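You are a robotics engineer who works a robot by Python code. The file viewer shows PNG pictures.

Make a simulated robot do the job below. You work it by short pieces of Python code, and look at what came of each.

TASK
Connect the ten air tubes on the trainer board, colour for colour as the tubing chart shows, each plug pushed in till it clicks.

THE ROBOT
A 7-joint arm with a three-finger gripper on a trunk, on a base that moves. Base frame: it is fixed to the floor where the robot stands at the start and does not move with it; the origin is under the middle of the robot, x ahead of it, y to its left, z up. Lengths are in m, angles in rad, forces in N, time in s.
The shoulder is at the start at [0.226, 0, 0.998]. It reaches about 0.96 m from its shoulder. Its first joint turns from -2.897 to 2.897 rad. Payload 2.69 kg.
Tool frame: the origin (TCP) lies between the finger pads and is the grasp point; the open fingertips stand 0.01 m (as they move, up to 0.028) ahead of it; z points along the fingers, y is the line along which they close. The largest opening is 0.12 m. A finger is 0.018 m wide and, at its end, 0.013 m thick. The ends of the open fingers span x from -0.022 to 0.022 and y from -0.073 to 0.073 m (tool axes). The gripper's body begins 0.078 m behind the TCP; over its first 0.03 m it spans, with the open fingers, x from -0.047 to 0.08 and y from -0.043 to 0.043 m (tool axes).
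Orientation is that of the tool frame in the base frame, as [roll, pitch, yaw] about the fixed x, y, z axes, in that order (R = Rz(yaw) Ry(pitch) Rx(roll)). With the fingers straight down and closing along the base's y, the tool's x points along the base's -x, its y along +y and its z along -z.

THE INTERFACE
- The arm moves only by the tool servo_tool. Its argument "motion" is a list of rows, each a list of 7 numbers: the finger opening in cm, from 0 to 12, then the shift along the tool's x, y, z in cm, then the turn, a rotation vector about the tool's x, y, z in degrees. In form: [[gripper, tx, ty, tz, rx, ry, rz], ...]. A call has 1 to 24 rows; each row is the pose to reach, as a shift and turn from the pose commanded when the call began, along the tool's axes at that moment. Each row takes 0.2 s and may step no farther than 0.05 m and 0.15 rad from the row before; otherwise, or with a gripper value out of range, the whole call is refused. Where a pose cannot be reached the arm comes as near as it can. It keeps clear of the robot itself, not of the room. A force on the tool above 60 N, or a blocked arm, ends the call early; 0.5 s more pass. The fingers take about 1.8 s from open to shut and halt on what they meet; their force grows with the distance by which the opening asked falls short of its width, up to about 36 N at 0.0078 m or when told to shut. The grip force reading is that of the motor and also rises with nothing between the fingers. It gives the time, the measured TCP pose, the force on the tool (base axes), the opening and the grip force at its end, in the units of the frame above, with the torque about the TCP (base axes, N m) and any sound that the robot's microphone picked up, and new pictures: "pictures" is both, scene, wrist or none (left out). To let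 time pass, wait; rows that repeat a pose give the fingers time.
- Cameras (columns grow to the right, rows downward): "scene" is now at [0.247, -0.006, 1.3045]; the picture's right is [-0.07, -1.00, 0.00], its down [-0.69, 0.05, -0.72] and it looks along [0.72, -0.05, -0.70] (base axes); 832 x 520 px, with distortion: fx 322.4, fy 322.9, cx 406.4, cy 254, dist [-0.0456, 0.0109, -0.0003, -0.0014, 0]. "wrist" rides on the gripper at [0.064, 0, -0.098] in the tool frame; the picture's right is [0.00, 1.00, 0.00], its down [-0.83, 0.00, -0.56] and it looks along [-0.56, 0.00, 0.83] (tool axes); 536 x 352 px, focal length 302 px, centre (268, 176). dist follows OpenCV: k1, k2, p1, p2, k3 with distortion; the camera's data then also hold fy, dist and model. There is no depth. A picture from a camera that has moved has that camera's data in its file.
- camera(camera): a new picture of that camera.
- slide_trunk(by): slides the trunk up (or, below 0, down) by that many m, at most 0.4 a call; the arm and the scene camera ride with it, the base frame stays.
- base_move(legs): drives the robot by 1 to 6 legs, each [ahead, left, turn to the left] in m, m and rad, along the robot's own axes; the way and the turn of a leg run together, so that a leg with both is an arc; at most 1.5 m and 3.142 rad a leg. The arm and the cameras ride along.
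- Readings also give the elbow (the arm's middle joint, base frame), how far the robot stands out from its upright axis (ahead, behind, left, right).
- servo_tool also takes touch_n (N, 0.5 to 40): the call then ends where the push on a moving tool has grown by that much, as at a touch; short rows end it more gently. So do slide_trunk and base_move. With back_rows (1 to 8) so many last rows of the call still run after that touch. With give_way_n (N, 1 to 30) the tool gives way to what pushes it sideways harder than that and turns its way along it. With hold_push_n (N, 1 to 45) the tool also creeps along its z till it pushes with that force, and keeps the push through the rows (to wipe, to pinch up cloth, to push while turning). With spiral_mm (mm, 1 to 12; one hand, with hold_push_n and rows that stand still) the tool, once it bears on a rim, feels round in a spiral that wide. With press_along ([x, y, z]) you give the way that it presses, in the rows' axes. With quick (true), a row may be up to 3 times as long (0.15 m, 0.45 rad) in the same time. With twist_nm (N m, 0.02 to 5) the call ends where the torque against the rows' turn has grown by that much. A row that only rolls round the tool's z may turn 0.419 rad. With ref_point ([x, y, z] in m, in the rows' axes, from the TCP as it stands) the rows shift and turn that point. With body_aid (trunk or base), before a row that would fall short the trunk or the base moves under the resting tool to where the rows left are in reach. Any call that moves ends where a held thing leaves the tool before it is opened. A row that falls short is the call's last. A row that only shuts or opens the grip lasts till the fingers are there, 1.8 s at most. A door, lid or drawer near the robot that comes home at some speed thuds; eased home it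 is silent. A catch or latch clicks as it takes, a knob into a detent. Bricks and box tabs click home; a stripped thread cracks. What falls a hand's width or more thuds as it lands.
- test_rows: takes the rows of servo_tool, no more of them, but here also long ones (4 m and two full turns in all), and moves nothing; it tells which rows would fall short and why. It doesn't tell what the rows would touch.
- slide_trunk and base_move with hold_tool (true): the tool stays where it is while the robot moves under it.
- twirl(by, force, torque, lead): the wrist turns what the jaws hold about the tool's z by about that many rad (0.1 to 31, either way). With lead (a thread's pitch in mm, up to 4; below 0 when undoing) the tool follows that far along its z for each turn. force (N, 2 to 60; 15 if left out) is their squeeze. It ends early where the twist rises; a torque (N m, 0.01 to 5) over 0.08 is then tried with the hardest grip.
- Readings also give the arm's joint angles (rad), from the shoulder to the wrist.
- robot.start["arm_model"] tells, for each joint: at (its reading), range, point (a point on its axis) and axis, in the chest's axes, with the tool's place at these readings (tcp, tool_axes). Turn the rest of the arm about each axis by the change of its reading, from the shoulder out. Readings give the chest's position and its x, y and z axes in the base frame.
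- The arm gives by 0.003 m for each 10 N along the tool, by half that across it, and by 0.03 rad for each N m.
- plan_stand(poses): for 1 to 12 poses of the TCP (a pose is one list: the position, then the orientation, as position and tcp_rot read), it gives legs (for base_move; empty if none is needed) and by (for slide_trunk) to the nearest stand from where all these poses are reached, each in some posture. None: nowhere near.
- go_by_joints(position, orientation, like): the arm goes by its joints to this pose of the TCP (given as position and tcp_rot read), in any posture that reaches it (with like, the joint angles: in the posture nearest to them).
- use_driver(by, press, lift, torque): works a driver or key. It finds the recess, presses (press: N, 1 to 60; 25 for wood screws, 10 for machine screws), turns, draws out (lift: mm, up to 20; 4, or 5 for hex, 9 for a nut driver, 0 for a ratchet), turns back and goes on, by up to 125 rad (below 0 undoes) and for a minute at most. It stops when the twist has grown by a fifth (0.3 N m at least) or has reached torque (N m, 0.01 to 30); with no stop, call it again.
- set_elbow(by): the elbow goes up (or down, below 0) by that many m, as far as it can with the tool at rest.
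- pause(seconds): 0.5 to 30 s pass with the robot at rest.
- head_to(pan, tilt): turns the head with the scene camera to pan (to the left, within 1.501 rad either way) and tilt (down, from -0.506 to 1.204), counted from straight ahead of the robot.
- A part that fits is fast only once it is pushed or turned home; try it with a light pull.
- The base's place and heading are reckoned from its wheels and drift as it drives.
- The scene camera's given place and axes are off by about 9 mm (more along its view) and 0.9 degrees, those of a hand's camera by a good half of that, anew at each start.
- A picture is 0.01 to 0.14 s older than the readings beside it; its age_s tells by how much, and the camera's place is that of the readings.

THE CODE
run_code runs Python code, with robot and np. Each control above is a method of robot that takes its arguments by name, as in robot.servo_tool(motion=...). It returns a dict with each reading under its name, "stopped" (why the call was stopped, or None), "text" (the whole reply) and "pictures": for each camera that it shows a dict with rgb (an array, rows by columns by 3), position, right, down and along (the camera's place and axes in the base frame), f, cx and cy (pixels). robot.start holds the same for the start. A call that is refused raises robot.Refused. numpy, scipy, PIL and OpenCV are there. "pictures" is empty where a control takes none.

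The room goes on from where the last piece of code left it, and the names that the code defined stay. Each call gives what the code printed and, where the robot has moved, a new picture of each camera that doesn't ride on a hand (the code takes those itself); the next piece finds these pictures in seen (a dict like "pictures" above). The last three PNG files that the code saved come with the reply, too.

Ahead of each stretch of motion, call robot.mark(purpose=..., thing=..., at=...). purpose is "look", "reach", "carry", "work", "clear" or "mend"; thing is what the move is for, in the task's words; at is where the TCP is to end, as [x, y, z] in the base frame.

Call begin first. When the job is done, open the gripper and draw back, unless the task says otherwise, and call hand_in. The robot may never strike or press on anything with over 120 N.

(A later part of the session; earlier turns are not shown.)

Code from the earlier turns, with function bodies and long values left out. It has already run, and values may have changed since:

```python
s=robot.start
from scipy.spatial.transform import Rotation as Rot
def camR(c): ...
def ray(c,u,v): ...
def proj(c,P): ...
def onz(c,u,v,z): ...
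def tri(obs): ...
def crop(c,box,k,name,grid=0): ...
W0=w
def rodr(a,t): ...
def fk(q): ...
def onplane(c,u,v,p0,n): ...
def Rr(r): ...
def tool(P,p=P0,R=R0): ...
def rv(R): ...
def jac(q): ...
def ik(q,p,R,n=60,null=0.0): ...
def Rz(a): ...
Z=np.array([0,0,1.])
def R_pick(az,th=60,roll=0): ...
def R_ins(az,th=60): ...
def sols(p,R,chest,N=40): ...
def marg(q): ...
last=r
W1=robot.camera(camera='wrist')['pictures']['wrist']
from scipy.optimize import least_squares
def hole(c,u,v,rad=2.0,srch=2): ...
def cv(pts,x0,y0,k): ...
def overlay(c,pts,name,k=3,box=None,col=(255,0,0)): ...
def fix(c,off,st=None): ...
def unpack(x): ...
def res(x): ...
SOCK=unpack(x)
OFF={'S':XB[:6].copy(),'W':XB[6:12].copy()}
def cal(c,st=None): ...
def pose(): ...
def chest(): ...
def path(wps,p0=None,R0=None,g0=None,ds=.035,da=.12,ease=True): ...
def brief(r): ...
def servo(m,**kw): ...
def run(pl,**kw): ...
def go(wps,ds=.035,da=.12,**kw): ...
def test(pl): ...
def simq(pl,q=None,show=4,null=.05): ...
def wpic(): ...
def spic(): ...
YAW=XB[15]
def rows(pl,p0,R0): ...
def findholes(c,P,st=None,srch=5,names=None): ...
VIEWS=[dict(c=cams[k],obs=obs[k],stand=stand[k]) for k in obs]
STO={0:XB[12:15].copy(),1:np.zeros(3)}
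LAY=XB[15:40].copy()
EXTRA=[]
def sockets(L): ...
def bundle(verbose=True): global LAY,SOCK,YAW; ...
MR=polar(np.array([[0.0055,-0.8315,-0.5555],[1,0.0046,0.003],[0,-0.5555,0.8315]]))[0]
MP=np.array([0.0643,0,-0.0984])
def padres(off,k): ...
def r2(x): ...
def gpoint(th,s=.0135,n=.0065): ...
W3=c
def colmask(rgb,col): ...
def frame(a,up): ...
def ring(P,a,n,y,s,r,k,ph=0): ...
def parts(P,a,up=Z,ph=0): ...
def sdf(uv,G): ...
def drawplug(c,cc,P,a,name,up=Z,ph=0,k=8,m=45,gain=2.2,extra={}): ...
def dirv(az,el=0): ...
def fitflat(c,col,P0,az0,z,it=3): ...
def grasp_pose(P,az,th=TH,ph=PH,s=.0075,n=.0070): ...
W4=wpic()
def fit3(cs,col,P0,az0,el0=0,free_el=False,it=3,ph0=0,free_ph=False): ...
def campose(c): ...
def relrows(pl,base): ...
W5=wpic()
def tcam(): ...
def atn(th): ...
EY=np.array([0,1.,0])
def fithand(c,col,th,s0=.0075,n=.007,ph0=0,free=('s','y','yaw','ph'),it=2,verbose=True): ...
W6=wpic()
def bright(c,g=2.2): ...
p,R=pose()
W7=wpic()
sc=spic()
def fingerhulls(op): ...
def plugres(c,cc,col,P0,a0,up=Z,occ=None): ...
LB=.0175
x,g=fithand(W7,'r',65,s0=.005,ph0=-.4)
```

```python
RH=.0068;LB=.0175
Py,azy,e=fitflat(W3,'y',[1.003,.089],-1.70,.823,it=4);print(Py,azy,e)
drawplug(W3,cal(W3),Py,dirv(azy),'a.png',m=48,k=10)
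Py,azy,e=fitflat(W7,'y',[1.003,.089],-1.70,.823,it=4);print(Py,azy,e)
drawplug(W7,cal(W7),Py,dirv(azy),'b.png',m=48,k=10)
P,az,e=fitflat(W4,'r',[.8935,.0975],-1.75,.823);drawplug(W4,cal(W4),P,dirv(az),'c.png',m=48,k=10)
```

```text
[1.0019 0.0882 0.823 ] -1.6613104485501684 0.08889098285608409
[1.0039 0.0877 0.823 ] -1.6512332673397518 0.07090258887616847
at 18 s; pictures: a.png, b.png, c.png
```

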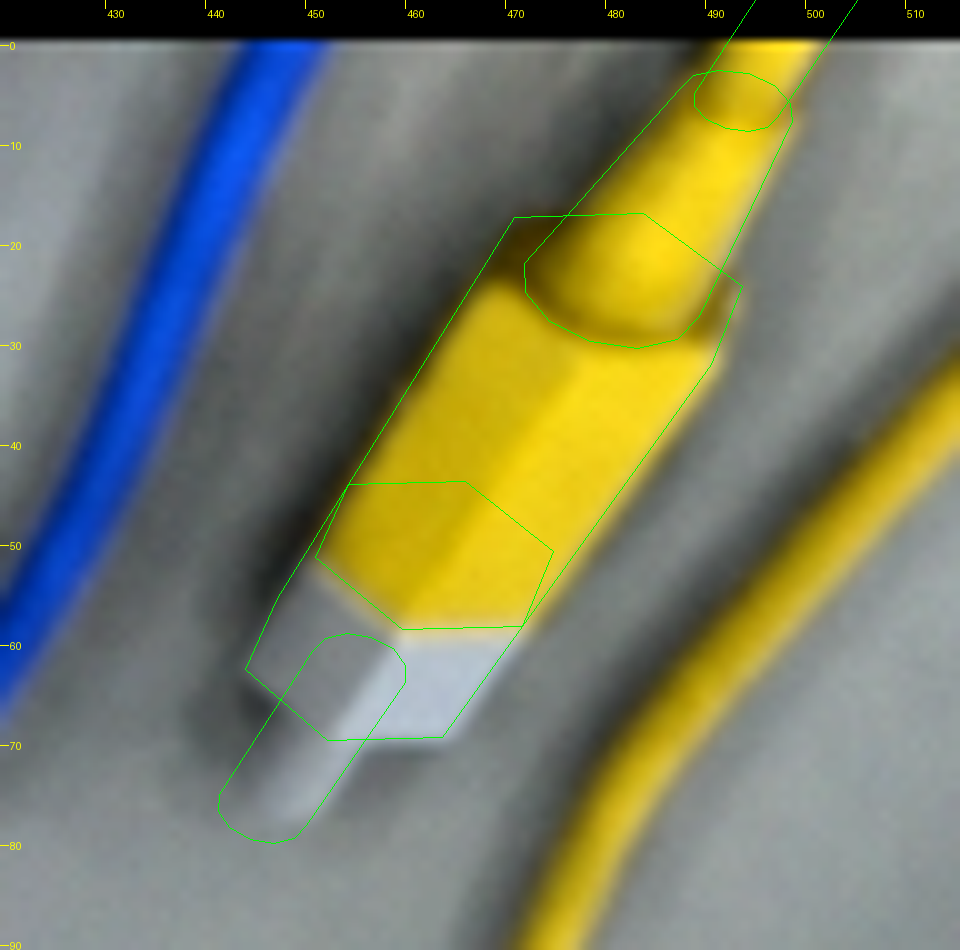

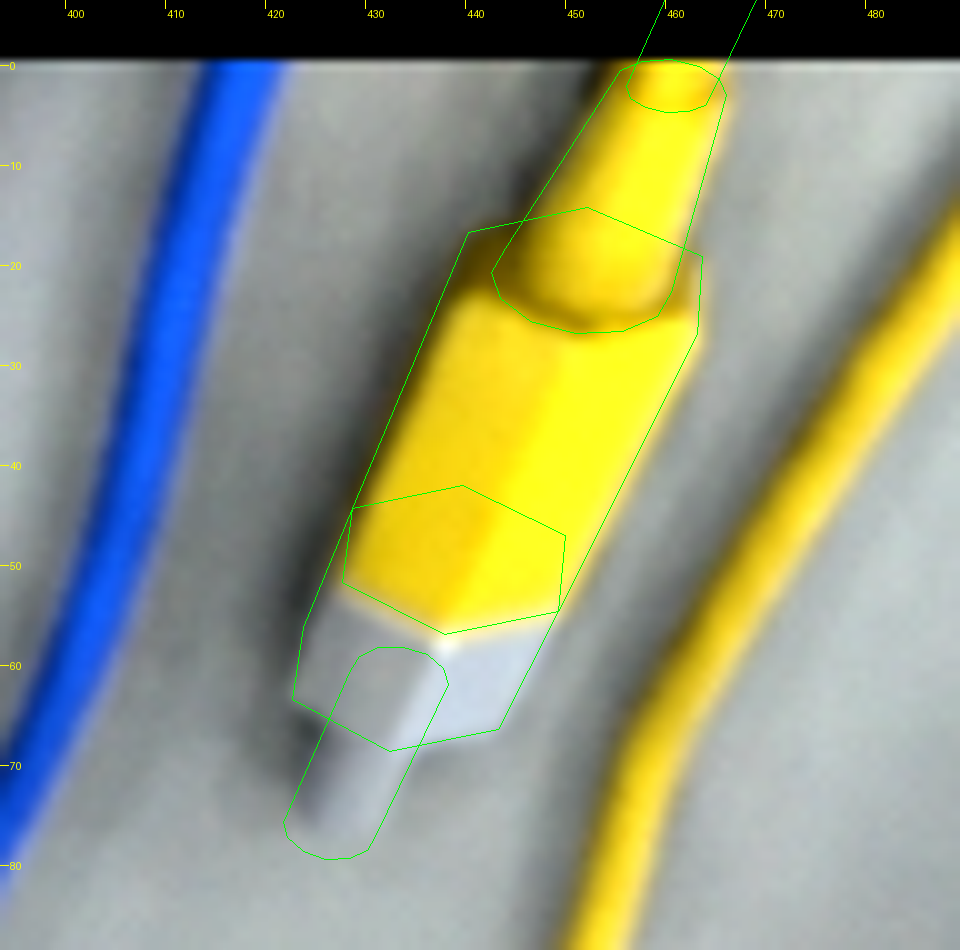

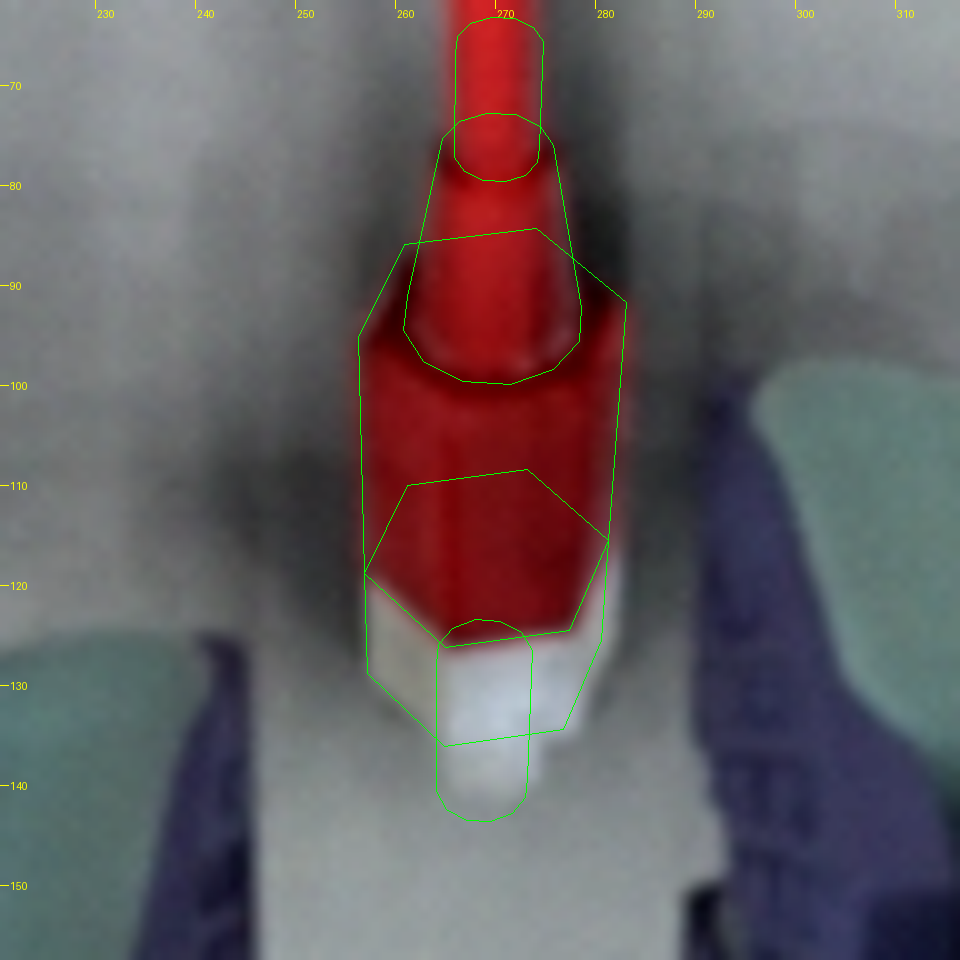

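```python
RH=.0069;LB=.0175;LC=.0085;LS=.011;LR=.010
def geo(x,th0=65):
    a,nn=atn(np.degrees(x['th']));return gpoint(th0,x['s'],x['n'])+x['y']*EY,a*np.cos(x['yaw'])+EY*np.sin(x['yaw']),nn
def kpfit(kp,x0,sig,th0=65):
    """kp: (s, radius, vertex angle in deg from +y, u, v)"""
    ks=list(x0)
    def F(v):
        x=dict(zip(ks,v));P,a,nn=geo(x,th0);a,n,y=frame(a,nn);y=y*np.sign(y[1]);out=[]
        for s_,r_,an,u,w in kp:
            t=np.radians(an)+x['ph'];out+=list((proj(tcam(),P+s_*a+r_*(np.cos(t)*y+np.sin(t)*n))[0]-[u,w])/.6)
        return np.r_[out,[(x[k]-x0[k])/sig[k] for k in sig]]
    f=least_squares(F,[x0[k] for k in ks],x_scale=[.001 if k in 'syn' else .03 for k in ks]);x=dict(zip(ks,f.x))
    sd=np.sqrt(np.diag(np.linalg.inv(f.jac.T@f.jac)))
    print({k:(round(float(v*(1000 if k in 'syn' else 57.3)),2),round(float(d*(1000 if k in 'syn' else 57.3)),1)) for (k,v),d in zip(x.items(),sd)},(f.fun[:2*len(kp)]*.6).round(1))
    return x
x0=dict(s=.005,n=.007,y=0,yaw=0,ph=-.2,th=np.radians(65))
k5=[(0,RH,180,251,121.3),(0,RH,0,280.7,118),(LB,RH,180,253.3,144.5),(LB,RH,120,262,152.2),(LB,RH,60,275.2,150),(LB+LC,RH,120,261.7,162),(LB+LC,RH,60,275.2,160),(LB+LC,RH,180,253,154),(-LR,0,0,265.3,101.5)]
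x5=kpfit(k5,x0,dict(n=.005,th=.5));x5=kpfit(k5,x0,dict(n=.001,th=.01))
k7=[(0,RH,180,253.6,123.5),(0,RH,240,256.8,112.3),(LB,RH,180,256,144),(LB,RH,120,268.2,151.2),(LB,RH,60,280,147.7),(LB+LC,RH,120,268.6,162.6),(-LR,0,0,265.5,100)]
x7=kpfit(k7,x0,dict(n=.005,th=.5));x7=kpfit(k7,x0,dict(n=.001,th=.03))
g=geo(x7);drawplug(W7,tcam(),g[0],g[1],'a.png',up=g[2],ph=x7['ph'],m=45,k=10,gain=3)
g=geo(x5);drawplug(W5,tcam(),g[0],g[1],'b.png',up=g[2],ph=x5['ph'],m=45,k=10,gain=3)
```

```text
{'s': (8.17, 1.9), 'n': (4.75, 1.7), 'y': (-0.91, 0.1), 'yaw': (0.74, 0.5), 'ph': (-10.63, 1.5), 'th': (65.97, 1.2)} [ 0.1 -0.6 -0.2 -1.5 -0.4 -0.3 -0.4  0.3 -0.1  0.5  0.3  0.2 -0.3  0.2  0.7  0.1  0.3  1.2]
{'s': (6.37, 0.9), 'n': (6.35, 0.7), 'y': (-0.9, 0.1), 'yaw': (0.77, 0.5), 'ph': (-10.61, 1.4), 'th': (64.99, 0.5)} [-0.2 -0.5  0.1 -1.5 -0.5 -0.4 -0.4  0.5  0.1  0.6  0.3  0.2 -0.1  0.2  0.6 -0.1  0.3  1.2]
{'s': (9.41, 2.2), 'n': (2.86, 1.9), 'y': (-0.24, 0.1), 'yaw': (3.93, 0.7), 'ph': (-22.14, 1.8), 'th': (67.36, 1.6)} [-0.  -1.5 -0.8 -1.   1.   1.7 -0.6  0.7  0.1 -0.3 -0.  -0.8  0.4  1.2]
{'s': (5.82, 1.0), 'n': (6.07, 0.9), 'y': (-0.16, 0.1), 'yaw': (3.72, 0.7), 'ph': (-22.17, 1.7), 'th': (65.06, 0.8)} [-0.3 -1.3 -1.1 -1.5  0.8  1.6 -0.6  1.   0.6 -0.2 -0.  -0.8  0.6  1.3]
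at 18 s; pictures: a.png, b.png
```

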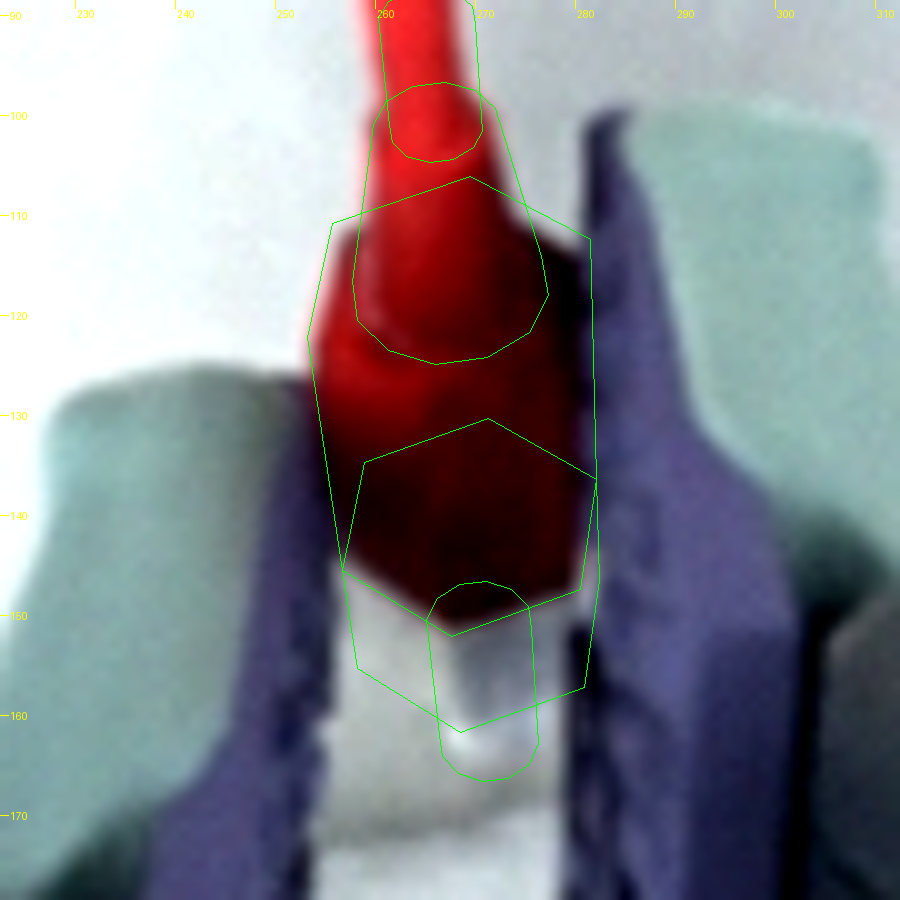

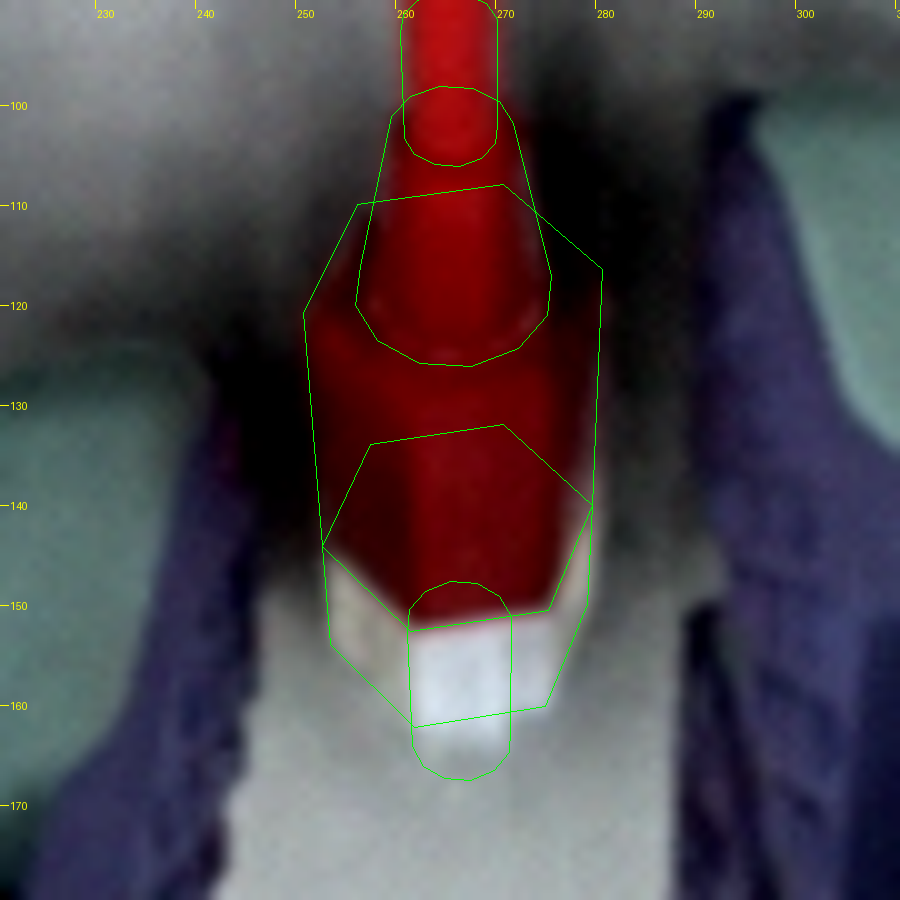

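```python
LT=LB+LC+LS
HANDPTS=np.array([[x,y,z] for x in(-.047,.03) for y in(-.043,.043) for z in(-.078,-.135)]+[[x,y,z] for x in(.05,.085) for y in(-.015,.015) for z in(-.09,-.125)]+[[x,y,.028] for x in(-.022,.022) for y in(-.02,.02)]+[[.05*np.cos(t),.05*np.sin(t),z] for t in np.arange(8)*np.pi/4 for z in(-.2,-.28)])
def low(pl): return [round(float((p+HANDPTS@R.T)[:,2].min()),3) for p,R,g in pl]
def held(x,th0=65):
    P,a,nn=geo(x,th0);a,n,y=frame(a,nn);return dict(tip=P+LT*a,a=a,n=n,y=y,x=x)
def ins_pose(Hd,S,az,h):
    hh=dirv(az);Wd=np.array([-Z,-hh,np.cross(-hh,-Z)]).T;R=Wd@np.array([Hd['a'],Hd['n'],Hd['y']])
    return np.array(S)+h*Z-R@Hd['tip'],R
def slerp(Ra,Rb,t): return Rot.from_rotvec(t*rv(Rb@Ra.T)).as_matrix()@Ra
Hd=held(x7);print(Hd)
p,R=pose();p1,R1=ins_pose(Hd,SOCK['CA'],YAW,.03)
pl=path([([.875,.22,.975],slerp(R,R1,.35),0),(p1+[0,-.04,.035],slerp(R,R1,.9),0),(p1,R1,0)])
print(len(pl),low(pl));simq(pl);test(pl)
run(pl)
c=wpic();crop(c,(0,0,536,352),2.5,'a.png',20);crop(bright(c),(208,60,328,180),8,'b.png',10)
```

```text
{'tip': array([-0.0193,  0.0022,  0.0405]), 'a': array([-0.9048,  0.0648,  0.4209]), 'n': array([-0.4218,  0.    , -0.9067]), 'y': array([ 0.0588,  0.9979, -0.0273]), 'x': {'s': np.float64(0.005824874788823702), 'n': np.float64(0.006074465204449578), 'y': np.float64(-0.0001605560432314371), 'yaw': np.float64(0.06484377679906321), 'ph': np.float64(-0.38686521752654884), 'th': np.float64(1.1353852882216964)}}
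19 [0.864, 0.883, 0.902, 0.918, 0.932, 0.938, 0.938, 0.938, 0.937, 0.937, 0.937, 0.937, 0.938, 0.939, 0.941, 0.943, 0.937, 0.919, 0.91]
3 [0.883 0.17  0.954] [ 0.78  1.9  -1.48  1.48 -1.61  1.66 -0.44] m 0.26 e 0.0 elb [0.53 0.04 1.12]
7 [0.869 0.243 0.976] [ 0.85  1.86 -1.34  1.72 -1.67  1.52  0.08] m 0.31 e 0.0 elb [0.51 0.02 1.11]
11 [0.844 0.306 0.977] [ 0.88  1.79 -1.29  2.02 -1.9   1.41  0.69] m 0.37 e 0.0 elb [0.51 0.   1.09]
15 [0.828 0.375 0.978] [ 0.77  1.75 -1.35  2.21 -2.28  1.49  1.34] m 0.36 e 0.0 elb [0.54 0.03 1.07]
18 [0.828 0.422 0.943] [ 0.6   1.72 -1.52  2.23 -2.56  1.6   1.71] m 0.31 e 0.0 elb [0.58 0.08 1.05]
every row is in reach
t 22.0 p [0.8258, 0.4219, 0.9422] F [-0.8, -0.5, -0.8] M [-0.01, -0.04, 0.01] open 0.0128 35.3 q [0.61, 1.71, -1.52, 2.24, -2.57, 1.6, 1.7] elbow [0.5777, 0.0743, 1.051] stop None
   >> joints allow a turn about the tool's z of: [1.745, -5.061]
at 22 s; pictures: scene, a.png, b.png
```

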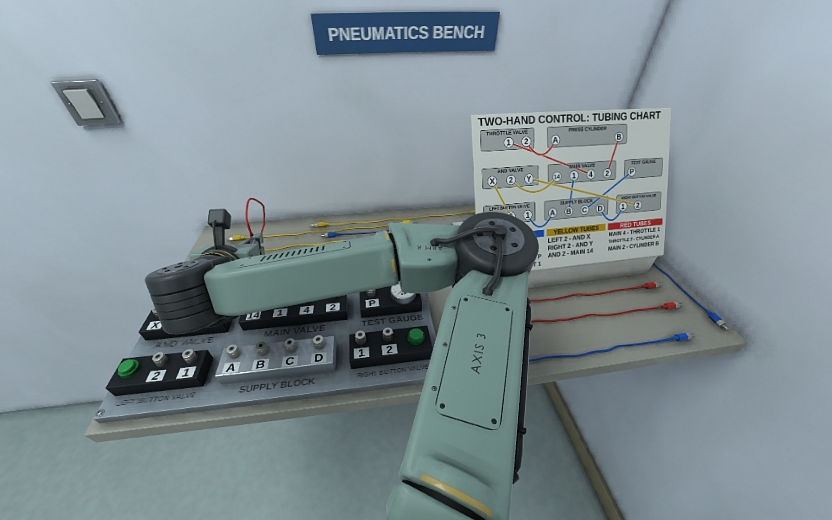

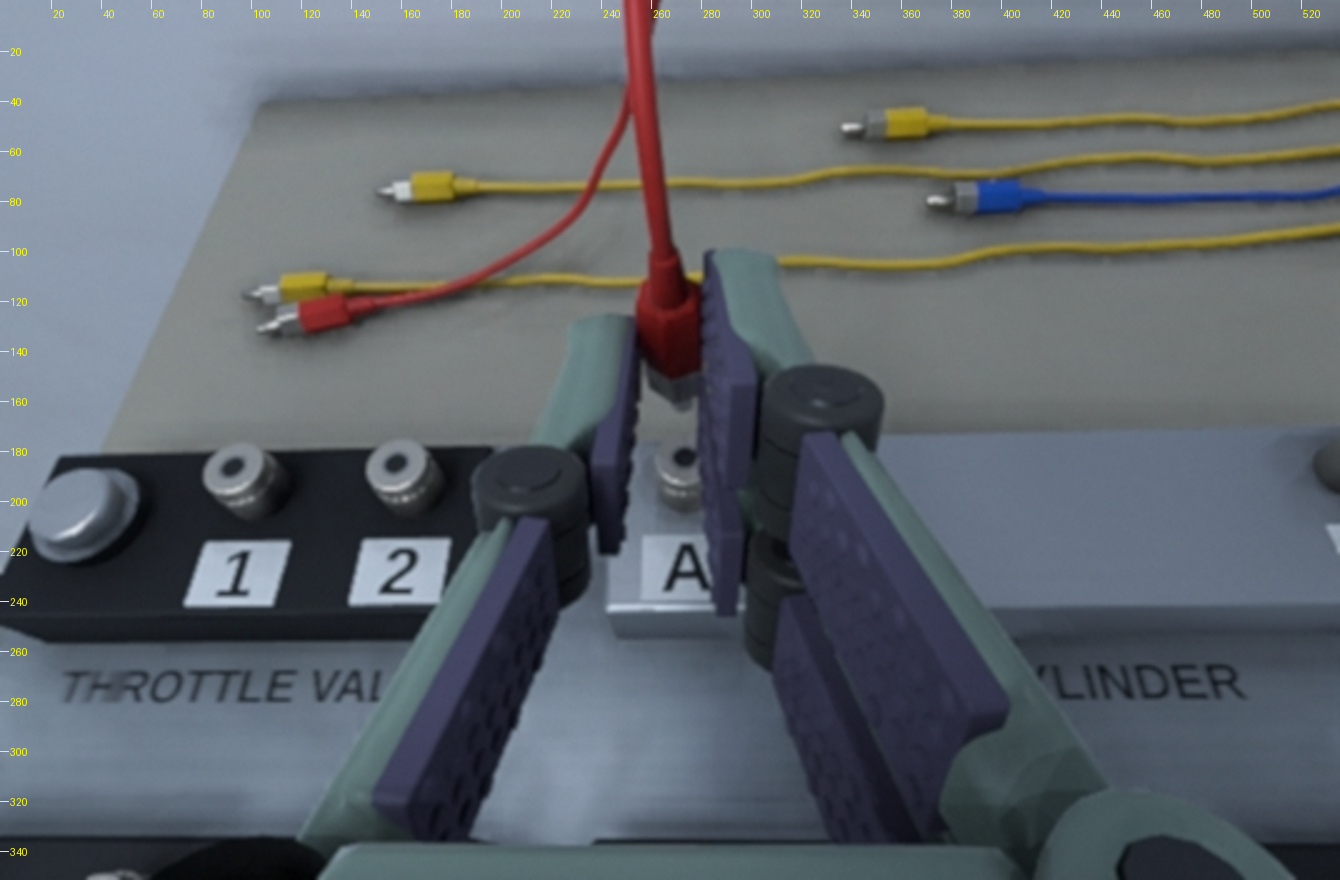

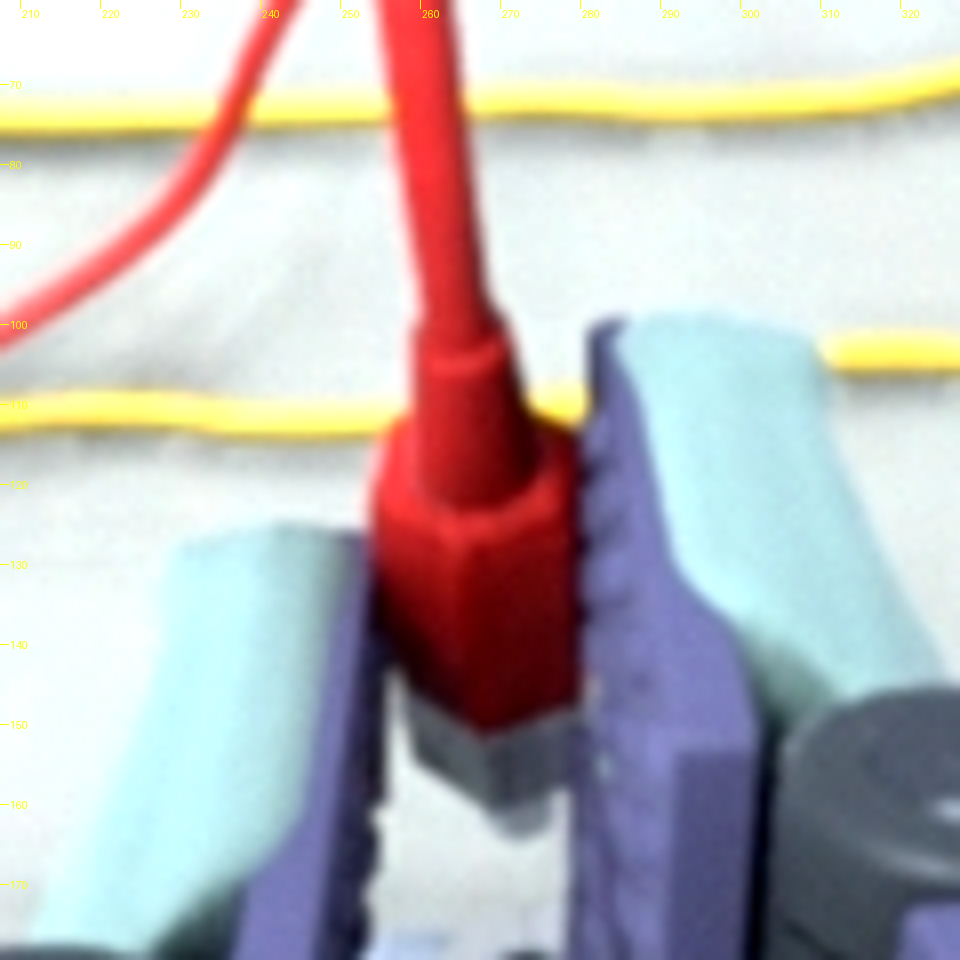

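```python
W8=c
def best(c):
    """camera from the mean of the pose reading and the picture's own pose"""
    r=c['r'];p,R=np.array(r['position']),Rr(r);pc,Rc=campose(c)
    p=.75*p+.25*pc;R=slerp(R,Rc,.25);d=dict(c);d['position']=p+R@MP;d['right'],d['down'],d['along']=(R@MR).T;return d
o=findholes(best(W8),SOCK,srch=8);print(o,proj(cal(best(W8)),[SOCK[n] for n in ('T1','T2','CA')]))
o['CA']=hole(W8,273.5,182.5,5,2);print(o)
crop(W8,(238,90,298,200),10,'a.png',10)
k8=[(0,RH,180,253.7,122.5),(0,RH,240,256.3,112.5),(0,RH,120,264.8,127),(LB,RH,180,257.8,146.5),(LB,RH,120,267.8,151.8),(LB+LC,RH,120,269,160.3),(LB+LC,RH,180,259.3,154.7),(-LR,0,0,265.1,100.5),(LT-.0015,0,0,272.3,160)]
x8=kpfit(k8,x7,dict(n=.005,th=.5));x8=kpfit(k8,{**x7,'n':.0065},dict(n=.001,th=.03))
g=geo(x8);drawplug(W8,tcam(),g[0],g[1],'b.png',up=g[2],ph=x8['ph'],m=45,k=10,gain=1.3)
```

```text
{'T1': (92.78630372499725, 186.16357448791092), 'T2': (157.92351018767164, 184.82001962493786)} [[ 92.7926 188.6299]
 [158.2796 187.2136]
 [274.5364 184.6992]]
{'T1': (92.78630372499725, 186.16357448791092), 'T2': (157.92351018767164, 184.82001962493786), 'CA': (np.float64(272.9447881127559), np.float64(182.53316195409727))}
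{'s': (12.25, 1.9), 'n': (0.18, 1.7), 'y': (-0.44, 0.1), 'yaw': (5.11, 0.4), 'ph': (-23.32, 1.4), 'th': (67.65, 1.0)} [-0.1 -0.5 -0.6 -0.9  0.3  0.8 -0.1 -1.2  0.3 -0.8  0.4  0.4  0.1  0.4 -0.1  0.9 -0.2  0.8]
{'s': (7.06, 1.0), 'n': (4.71, 0.8), 'y': (-0.31, 0.1), 'yaw': (4.92, 0.4), 'ph': (-23.19, 1.4), 'th': (65.42, 0.6)} [-0.4 -0.4 -0.9 -1.6  0.5  1.5 -0.4 -1.1  0.5 -0.3  0.6  0.8 -0.1  0.4  0.2  0.5  0.   0.4]
at 22 s; pictures: a.png, b.png
```

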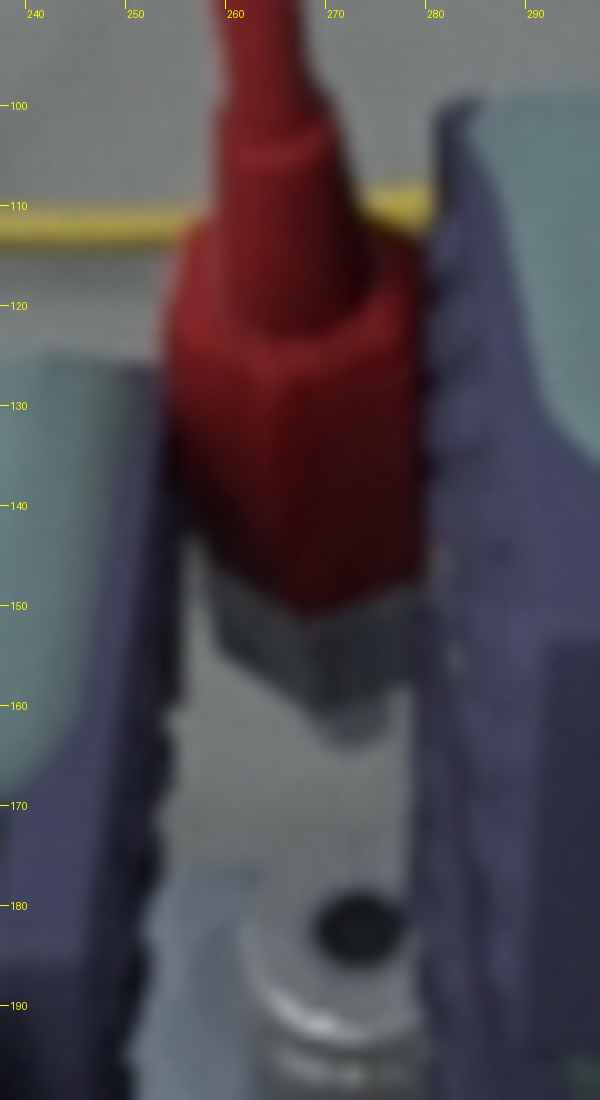

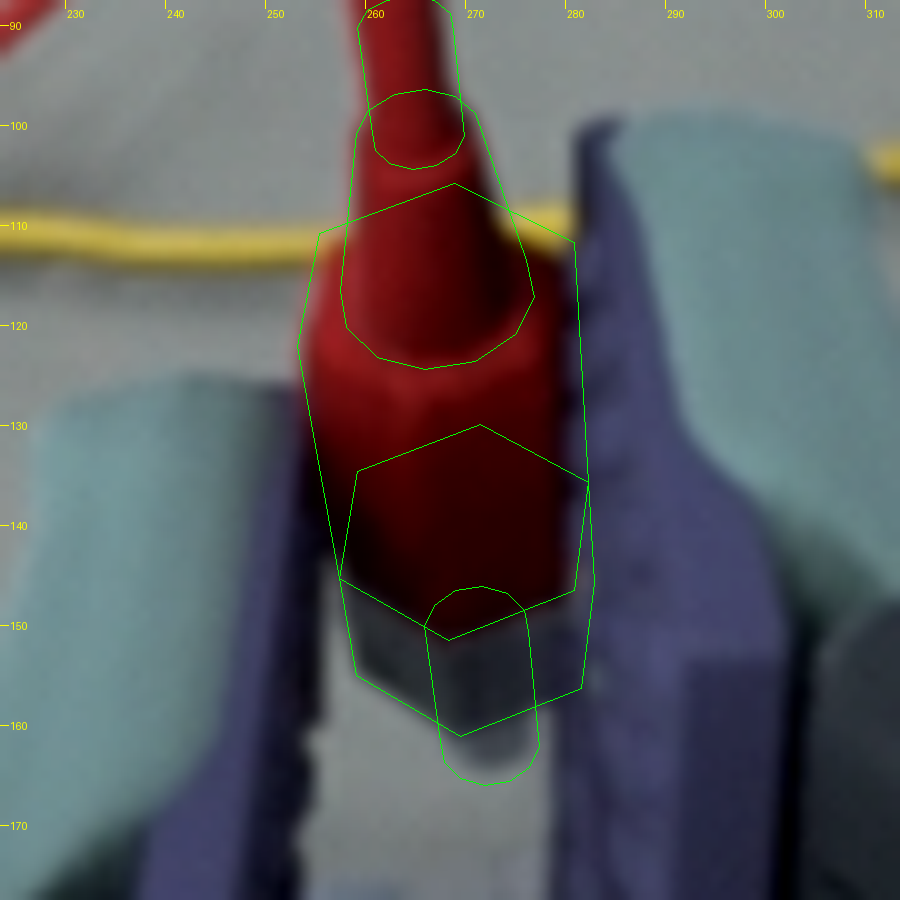

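```python
W0['r']=s;W1['r']=last
for V in VIEWS:
    if 'dist' not in V['c'] and not V.get('b'): V['c']=best(V['c']);V['b']=1
VIEWS.append(dict(c=best(W8),obs=o,stand=1,b=1))
def bundle(verbose=True):
    global LAY,SOCK,YAW
    ks=[k for k in STO if k!=1];nv=len(VIEWS);b=37+3*len(ks)
    sg=np.concatenate([[.0008]*3+[.002]*3 for V in VIEWS])
    def res(x):
        P=sockets(x[12:37]);out=[]
        for i,V in enumerate(VIEWS):
            c=V['c'];st=x[37+3*ks.index(V['stand']):][:3] if V['stand']!=1 else None
            off=(x[:6] if 'dist' in c else x[6:12])+x[b+6*i:b+6*i+6]
            ns=list(V['obs']);out.append(((proj(fix(c,off,st),[P[n] for n in ns])-np.array([V['obs'][n] for n in ns]))/.2).ravel())
        out+=[x[:3]/.006,x[3:6]/.01,x[6:9]/.003,x[9:12]/.006,(x[37:b].reshape(-1,3)/np.array([.015,.015,.02])).ravel()]
        out+=[np.atleast_1d(f(x)) for f in EXTRA]
        return np.r_[np.concatenate(out),x[b:]/sg]
    x0=np.r_[OFF['S'],OFF['W'],LAY,np.concatenate([STO[k] for k in ks]),np.concatenate([V.get('d',np.zeros(6)) for V in VIEWS])]
    f=least_squares(res,x0,loss='soft_l1',f_scale=2,x_scale=.005,max_nfev=15);x=f.x
    OFF['S'],OFF['W'],LAY=x[:6],x[6:12],x[12:37];SOCK=sockets(LAY);YAW=LAY[0]
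    for j,k in enumerate(ks): STO[k]=x[37+3*j:40+3*j]
    for i,V in enumerate(VIEWS): V['d']=x[b+6*i:b+6*i+6]
    if verbose:
        sd=np.sqrt(np.diag(np.linalg.inv(f.jac.T@f.jac)))
        print('S',OFF['S'],'\nW',OFF['W'],'sd',sd[6:12],'\nlay',LAY[:5],'sd',sd[12:17],'\n',LAY[5:],STO)
        for V in VIEWS[-2:]:
            c=V['c'];cc=fix(c,(OFF['S'] if 'dist' in c else OFF['W'])+V['d'],STO[V['stand']])
            print(V['d'].round(4),{n:(proj(cc,SOCK[n])[0]-V['obs'][n]).round(1).tolist() for n in V['obs']})
bundle()
x8=kpfit(k8,{**x7,'n':.0063},dict(n=.0003,th=.02));Hd=held(x8)
def bpose(c): return campose(best(c))
Sx=onz(cal(best(W8)),*o['CA'],LAY[1]);print(Sx,SOCK['CA'])
p1,R1=ins_pose(Hd,Sx,YAW,.008);base=bpose(W8)
r=servo(rows(path([(p1,R1,0)],*base,ds=.012),*base))
W9=wpic();crop(W9,(238,110,298,200),10,'a.png',10)
o=findholes(best(W9),SOCK,srch=8);print(o,proj(cal(best(W9)),[SOCK[n] for n in ('T1','T2','CA')]))
```

```text
S [ 0.0062 -0.008   0.0092  0.0019  0.0109  0.0143] 
W [-0.0003 -0.0009 -0.0061 -0.0051  0.0021 -0.0023] sd [0.0003 0.0004 0.0012 0.0017 0.0014 0.0011] 
lay [-0.0936  0.8765  0.6097  0.7127  0.816 ] sd [0.0016 0.0014 0.0011 0.0012 0.0014] 
 [0.6193 0.5741 0.5069 0.462  0.4168 0.3718 0.3042 0.2592 0.6646 0.6164 0.5693 0.4943 0.4472 0.4002 0.3532 0.2813 0.6194 0.5744 0.4974 0.3213] {0: array([ 0.0025,  0.0003, -0.0047]), 1: array([0., 0., 0.])}
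[ 0.0002 -0.0001  0.0003 -0.0001  0.0003 -0.0002] {'L2': [0.2, -0.0], 'L1': [-0.1, 0.0], 'A': [0.0, -0.0], 'B': [-0.0, -0.1], 'C': [0.0, 0.0], 'D': [0.0, -0.1], 'R1': [0.0, 0.1], 'R2': [-0.0, -0.0], 'X': [-0.1, 0.1], 'A2': [0.1, -0.0], 'Y': [-0.1, -0.1], 'M14': [0.0, -0.0], 'M1': [0.0, 0.0], 'M4': [0.0, 0.0], 'M2': [0.0, -0.0], 'P': [-0.0, 0.1], 'T1': [-0.1, 0.1], 'T2': [0.0, -0.0], 'CB': [0.0, -0.0]}
[ 0.0006  0.0002 -0.0004 -0.0004  0.0005 -0.0007] {'T1': [0.0, 0.0], 'T2': [-0.0, 0.0], 'CA': [0.1, -0.0]}
{'s': (5.69, 0.4), 'n': (6.07, 0.3), 'y': (-0.14, 0.1), 'yaw': (4.89, 0.4), 'ph': (-23.09, 1.3), 'th': (64.7, 0.4)} [-0.6 -0.4 -0.9 -1.9  0.5  1.8 -0.5 -1.1  0.6 -0.   0.6  1.  -0.2  0.4  0.3  0.3  0.1  0.4]
[0.8593 0.4197 0.8765] [0.8589 0.419  0.8765]
t 23.4 p [0.8321, 0.4226, 0.9189] F [0.1, -0.4, -0.4] M [-0.01, -0.04, -0.01] open 0.0128 36.2 q [0.6, 1.67, -1.56, 2.22, -2.62, 1.59, 1.73] elbow [0.5837, 0.0764, 1.0332] stop None
   >> joints allow a turn about the tool's z of: [1.571, -5.061]
{'T1': (70.74285952955849, 178.0683288593945), 'T2': (143.0473035371342, 175.19155365513436), 'CA': (272.24677631634586, 170.13066745602387)} [[ 71.7874 179.5503]
 [144.4784 176.607 ]
 [274.3755 171.3474]]
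at 23 s; pictures: scene, a.png
```

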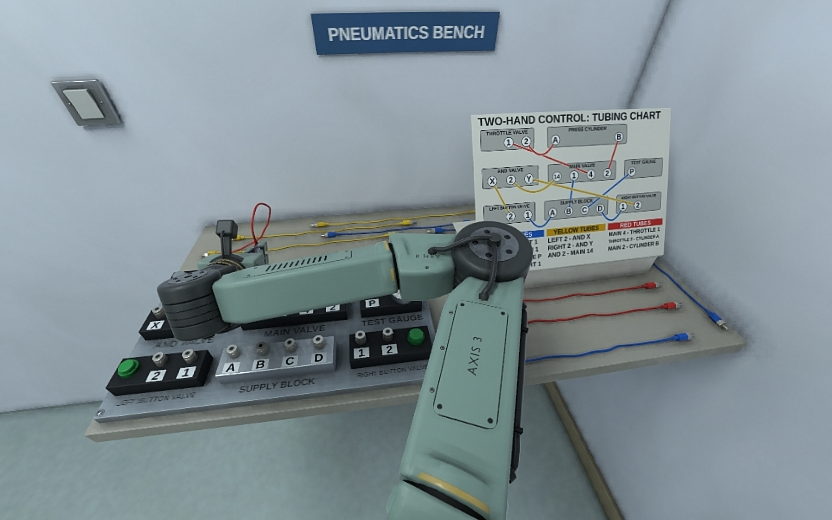

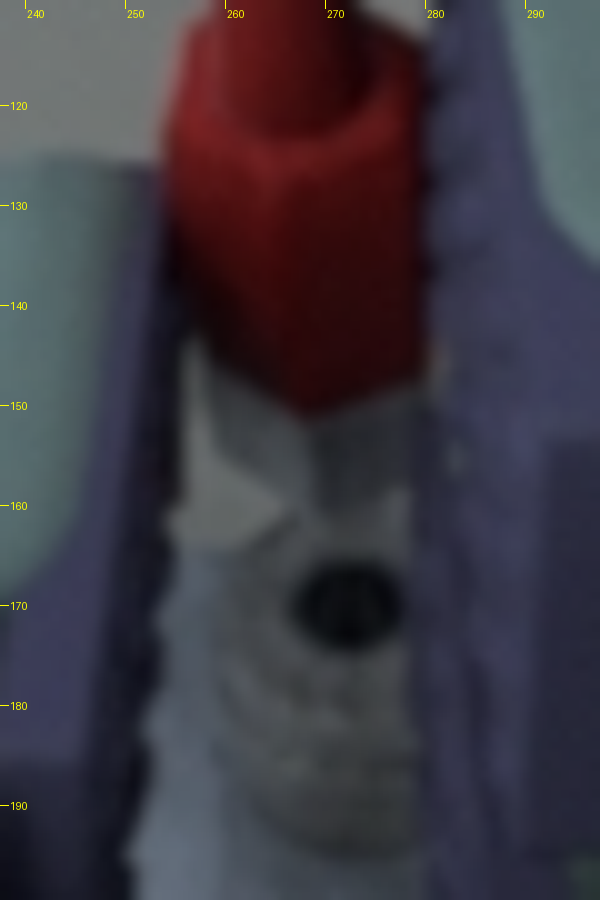

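```python
base=bpose(W9);Sx=onz(cal(best(W9)),*o['CA'],LAY[1]);tip=base[0]+base[1]@Hd['tip'];print(Sx,tip,Sx-tip,base[1]@Hd['a'])
robot.mark(purpose='work',thing='red air tube plug into press cylinder A',at=ins_pose(Hd,Sx,YAW,-.011)[0].tolist())
pl=[(ins_pose(Hd,Sx,YAW,h)[0],R1,0) for h in [.005,.003,.0015]+list(np.arange(0,-.0151,-.0012))]
r=servo(rows(pl,*base),touch_n=5)
p,R=pose();print('tip',p+R@Hd['tip']-Sx)
c=wpic();crop(bright(c,1.6),(238,90,298,200),9,'a.png',10)
```

```text
[0.8599 0.4201 0.8765] [0.8604 0.4194 0.8843] [-0.0005  0.0007 -0.0078] [ 0.0006 -0.0029 -1.    ]
t 26.1 p [0.8315, 0.4201, 0.9064] F [1.1, 0.0, 0.4] M [-0.02, -0.05, 0.01] open 0.0125 36.4 q [0.6, 1.66, -1.59, 2.23, -2.64, 1.57, 1.74] elbow [0.5789, 0.0728, 1.0347] stop stopped in row 11: the force on the tool changed by as much as was asked; the commanded pose now lies on the row's line, as far along as the tool got
   >> joints allow a turn about the tool's z of: [1.571, -5.061]
   >> stopped in row 11: the force on the tool changed by as much as was asked; the commanded pose now lies on the row's line, as far along as the tool got
tip [ 0.0001 -0.0026 -0.0048]
at 26 s; pictures: scene, a.png
```

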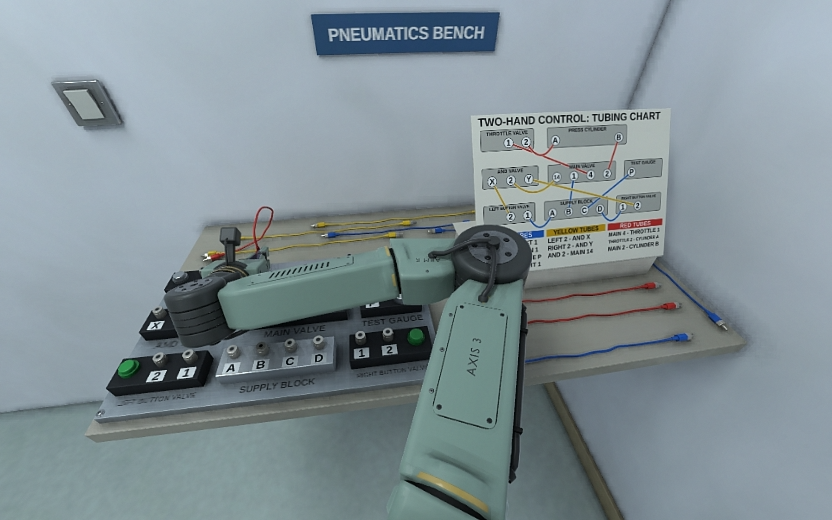

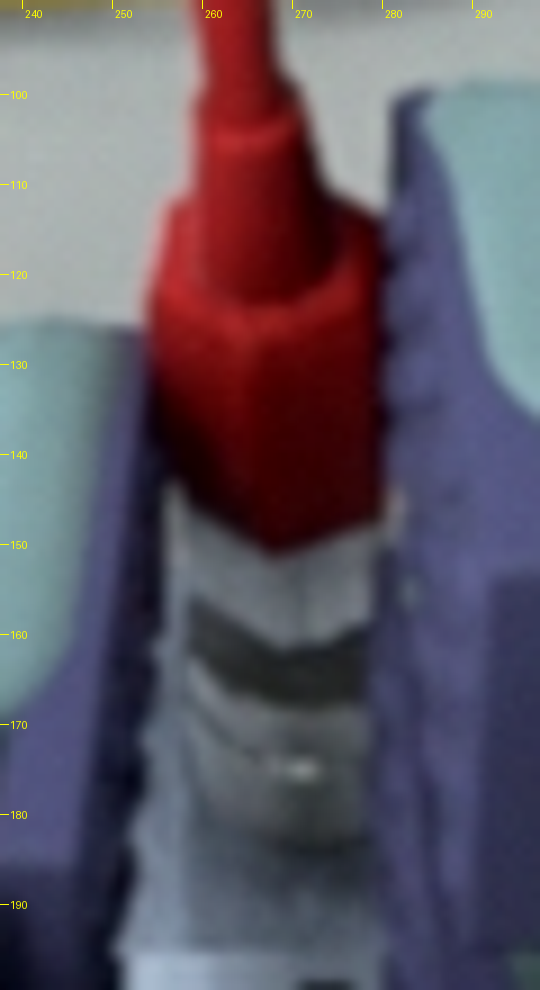

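```python
p,R=pose();al=(R.T@-Z).tolist()
r=servo([[0,0,0,0,0,0,0]]*5,hold_push_n=18,press_along=al)
p,R=pose();print('tip',p+R@Hd['tip']-Sx)
c=wpic();crop(bright(c,1.6),(238,90,298,200),9,'a.png',10)
```

```text
t 27.4 p [0.8304, 0.4217, 0.8992] F [1.0, -2.8, 13.4] M [-0.09, -0.38, -0.04] open 0.0125 36.0 q [0.6, 1.65, -1.62, 2.23, -2.68, 1.58, 1.76] elbow [0.5826, 0.0759, 1.0241] stop None
   >> mean force: [-0.35, -1.42, 9.2]
   >> joints allow a turn about the tool's z of: [1.571, -5.061]
   >> heard: snap
tip [-0.0005 -0.0011 -0.0116]
at 27 s; pictures: scene, a.png
```

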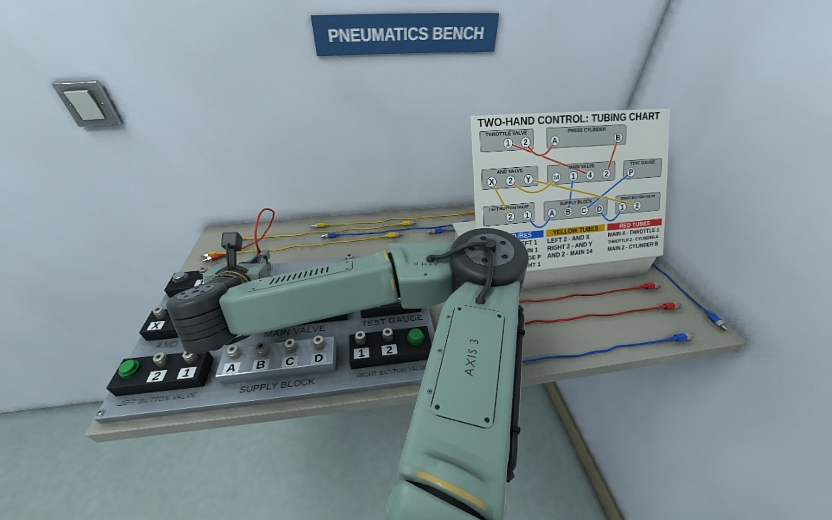

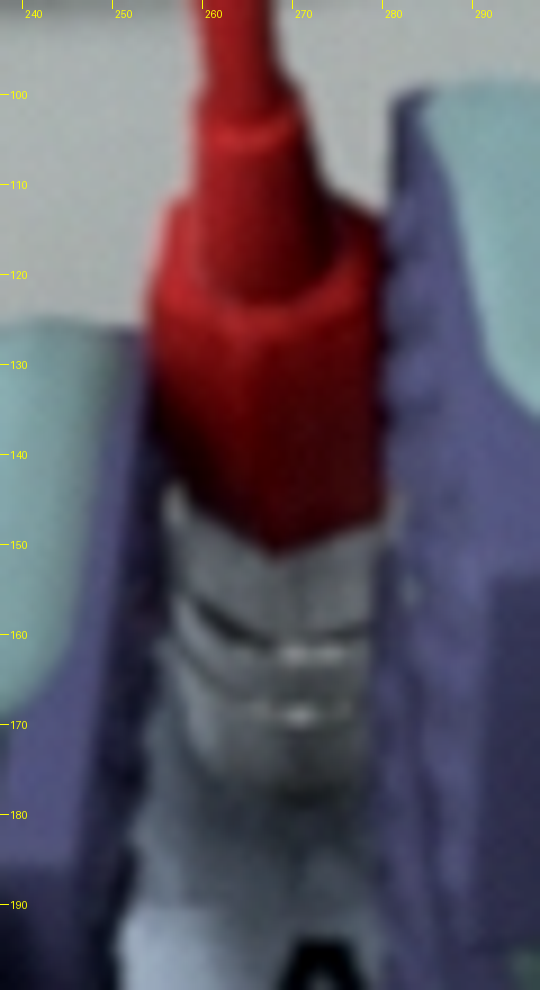

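```python
def relw(dl,g,**kw):
    p,R=pose();return servo([[float(g if np.isscalar(g) else g[i]),*(np.array(d,float)@R*100).tolist(),0,0,0] for i,d in enumerate(dl)],**kw)
r=relw([Z*.002,Z*.0036,Z*.0036,Z*.0036],0)
p,R=pose();print('tip',p+R@Hd['tip']-Sx)
c=wpic();crop(c,(0,0,536,352),2.5,'a.png',20)
```

```text
t 28.3 p [0.8306, 0.4217, 0.8994] F [-0.2, -1.9, 6.6] M [-0.11, -0.15, -0.06] open 0.0125 36.0 q [0.6, 1.65, -1.61, 2.23, -2.67, 1.58, 1.76] elbow [0.5808, 0.0773, 1.0254] stop None
   >> mean force: [-0.17, -2.04, 5.68]
   >> joints allow a turn about the tool's z of: [1.571, -5.061]
tip [-0.0007 -0.0012 -0.0117]
at 28 s; pictures: scene, a.png
```

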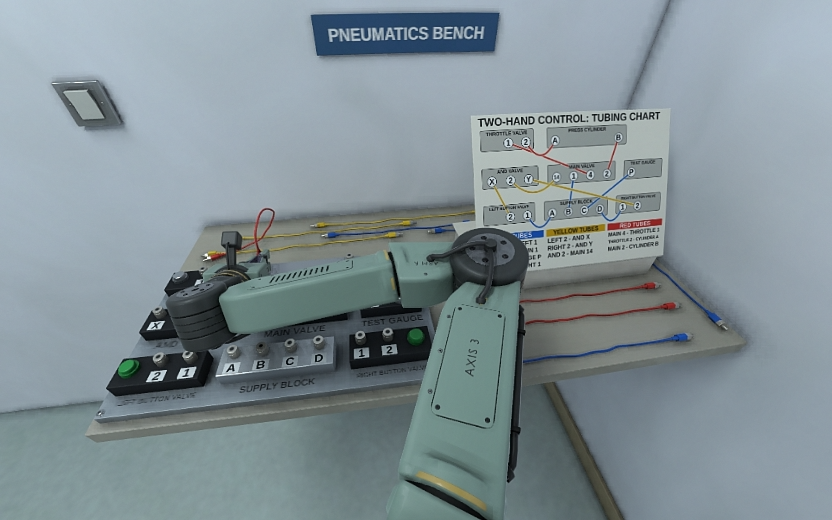

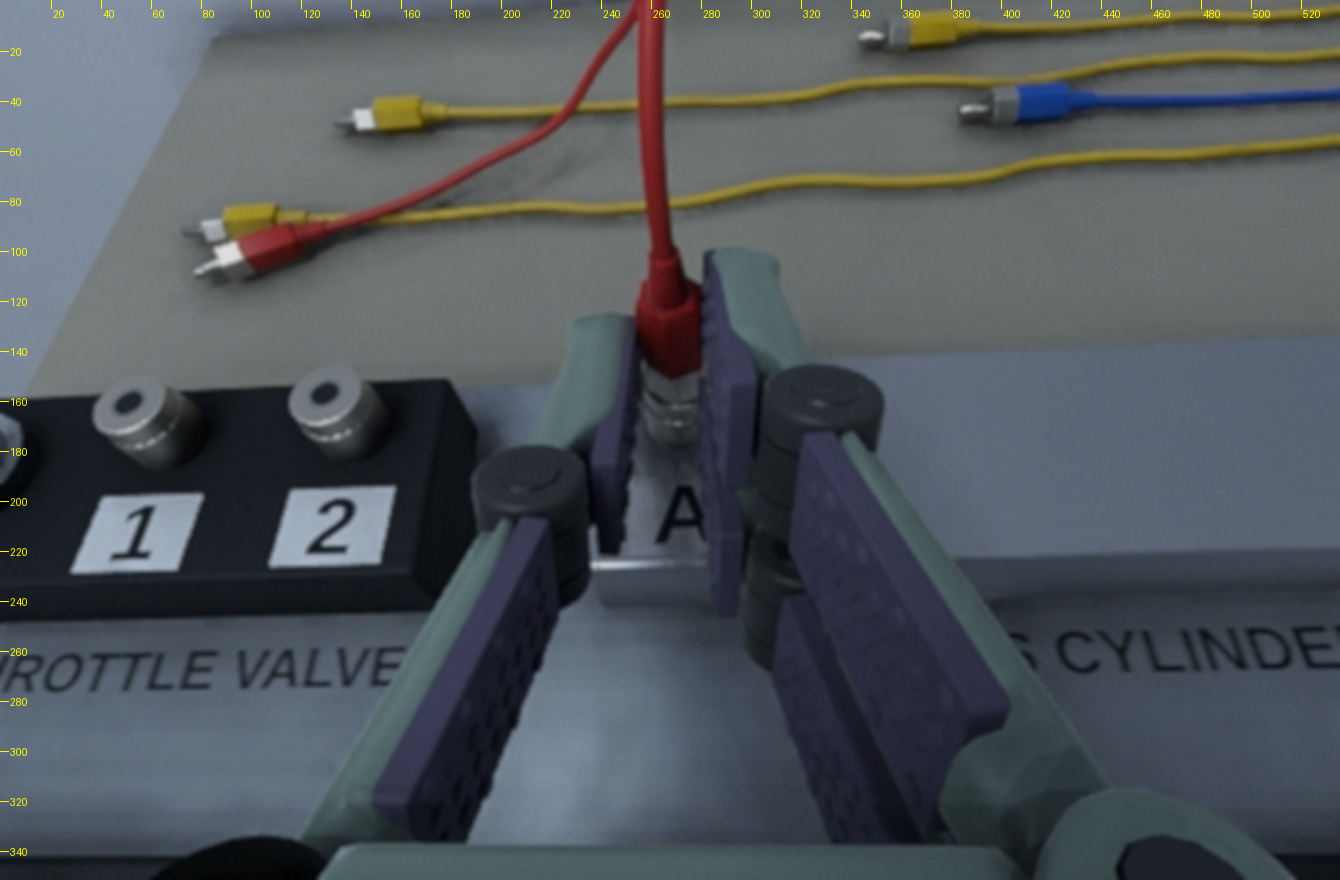

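```python
r=relw([Z*.0025,Z*.0045,Z*.0045,Z*.0045],0)
p,R=pose();print('tip',p+R@Hd['tip']-Sx)
W10=wpic()
# where the other end lies
o=findholes(best(W10),SOCK,srch=8);print(o)
cc=cal(best(W10))
for uv in [(115,92),(97,101),(77,108)]: print(onz(cc,*uv,.823))
for uv in [(108,86),(88,88),(73,91)]: print(onz(cc,*uv,.823))
crop(W10,(50,50,190,130),9,'a.png',10)
```

```text
t 29.2 p [0.8319, 0.4218, 0.9006] F [-0.7, -3.3, -2.7] M [-0.05, 0.03, -0.06] open 0.0125 36.0 q [0.6, 1.65, -1.6, 2.23, -2.65, 1.58, 1.75] elbow [0.5799, 0.0745, 1.0266] stop None
   >> mean force: [-0.13, -1.07, -1.71]
   >> joints allow a turn about the tool's z of: [1.571, -5.061]
tip [ 0.0002 -0.001  -0.0108]
{'T1': (51.0963961509552, 159.7780097607151), 'T2': (129.6363431045662, 156.29495610854934)}
[0.9813 0.5517 0.823 ]
[0.9728 0.5663 0.823 ]
[0.9673 0.583  0.823 ]
[0.9903 0.5597 0.823 ]
[0.991  0.5784 0.823 ]
[0.9896 0.5919 0.823 ]
at 29 s; pictures: scene, a.png
```

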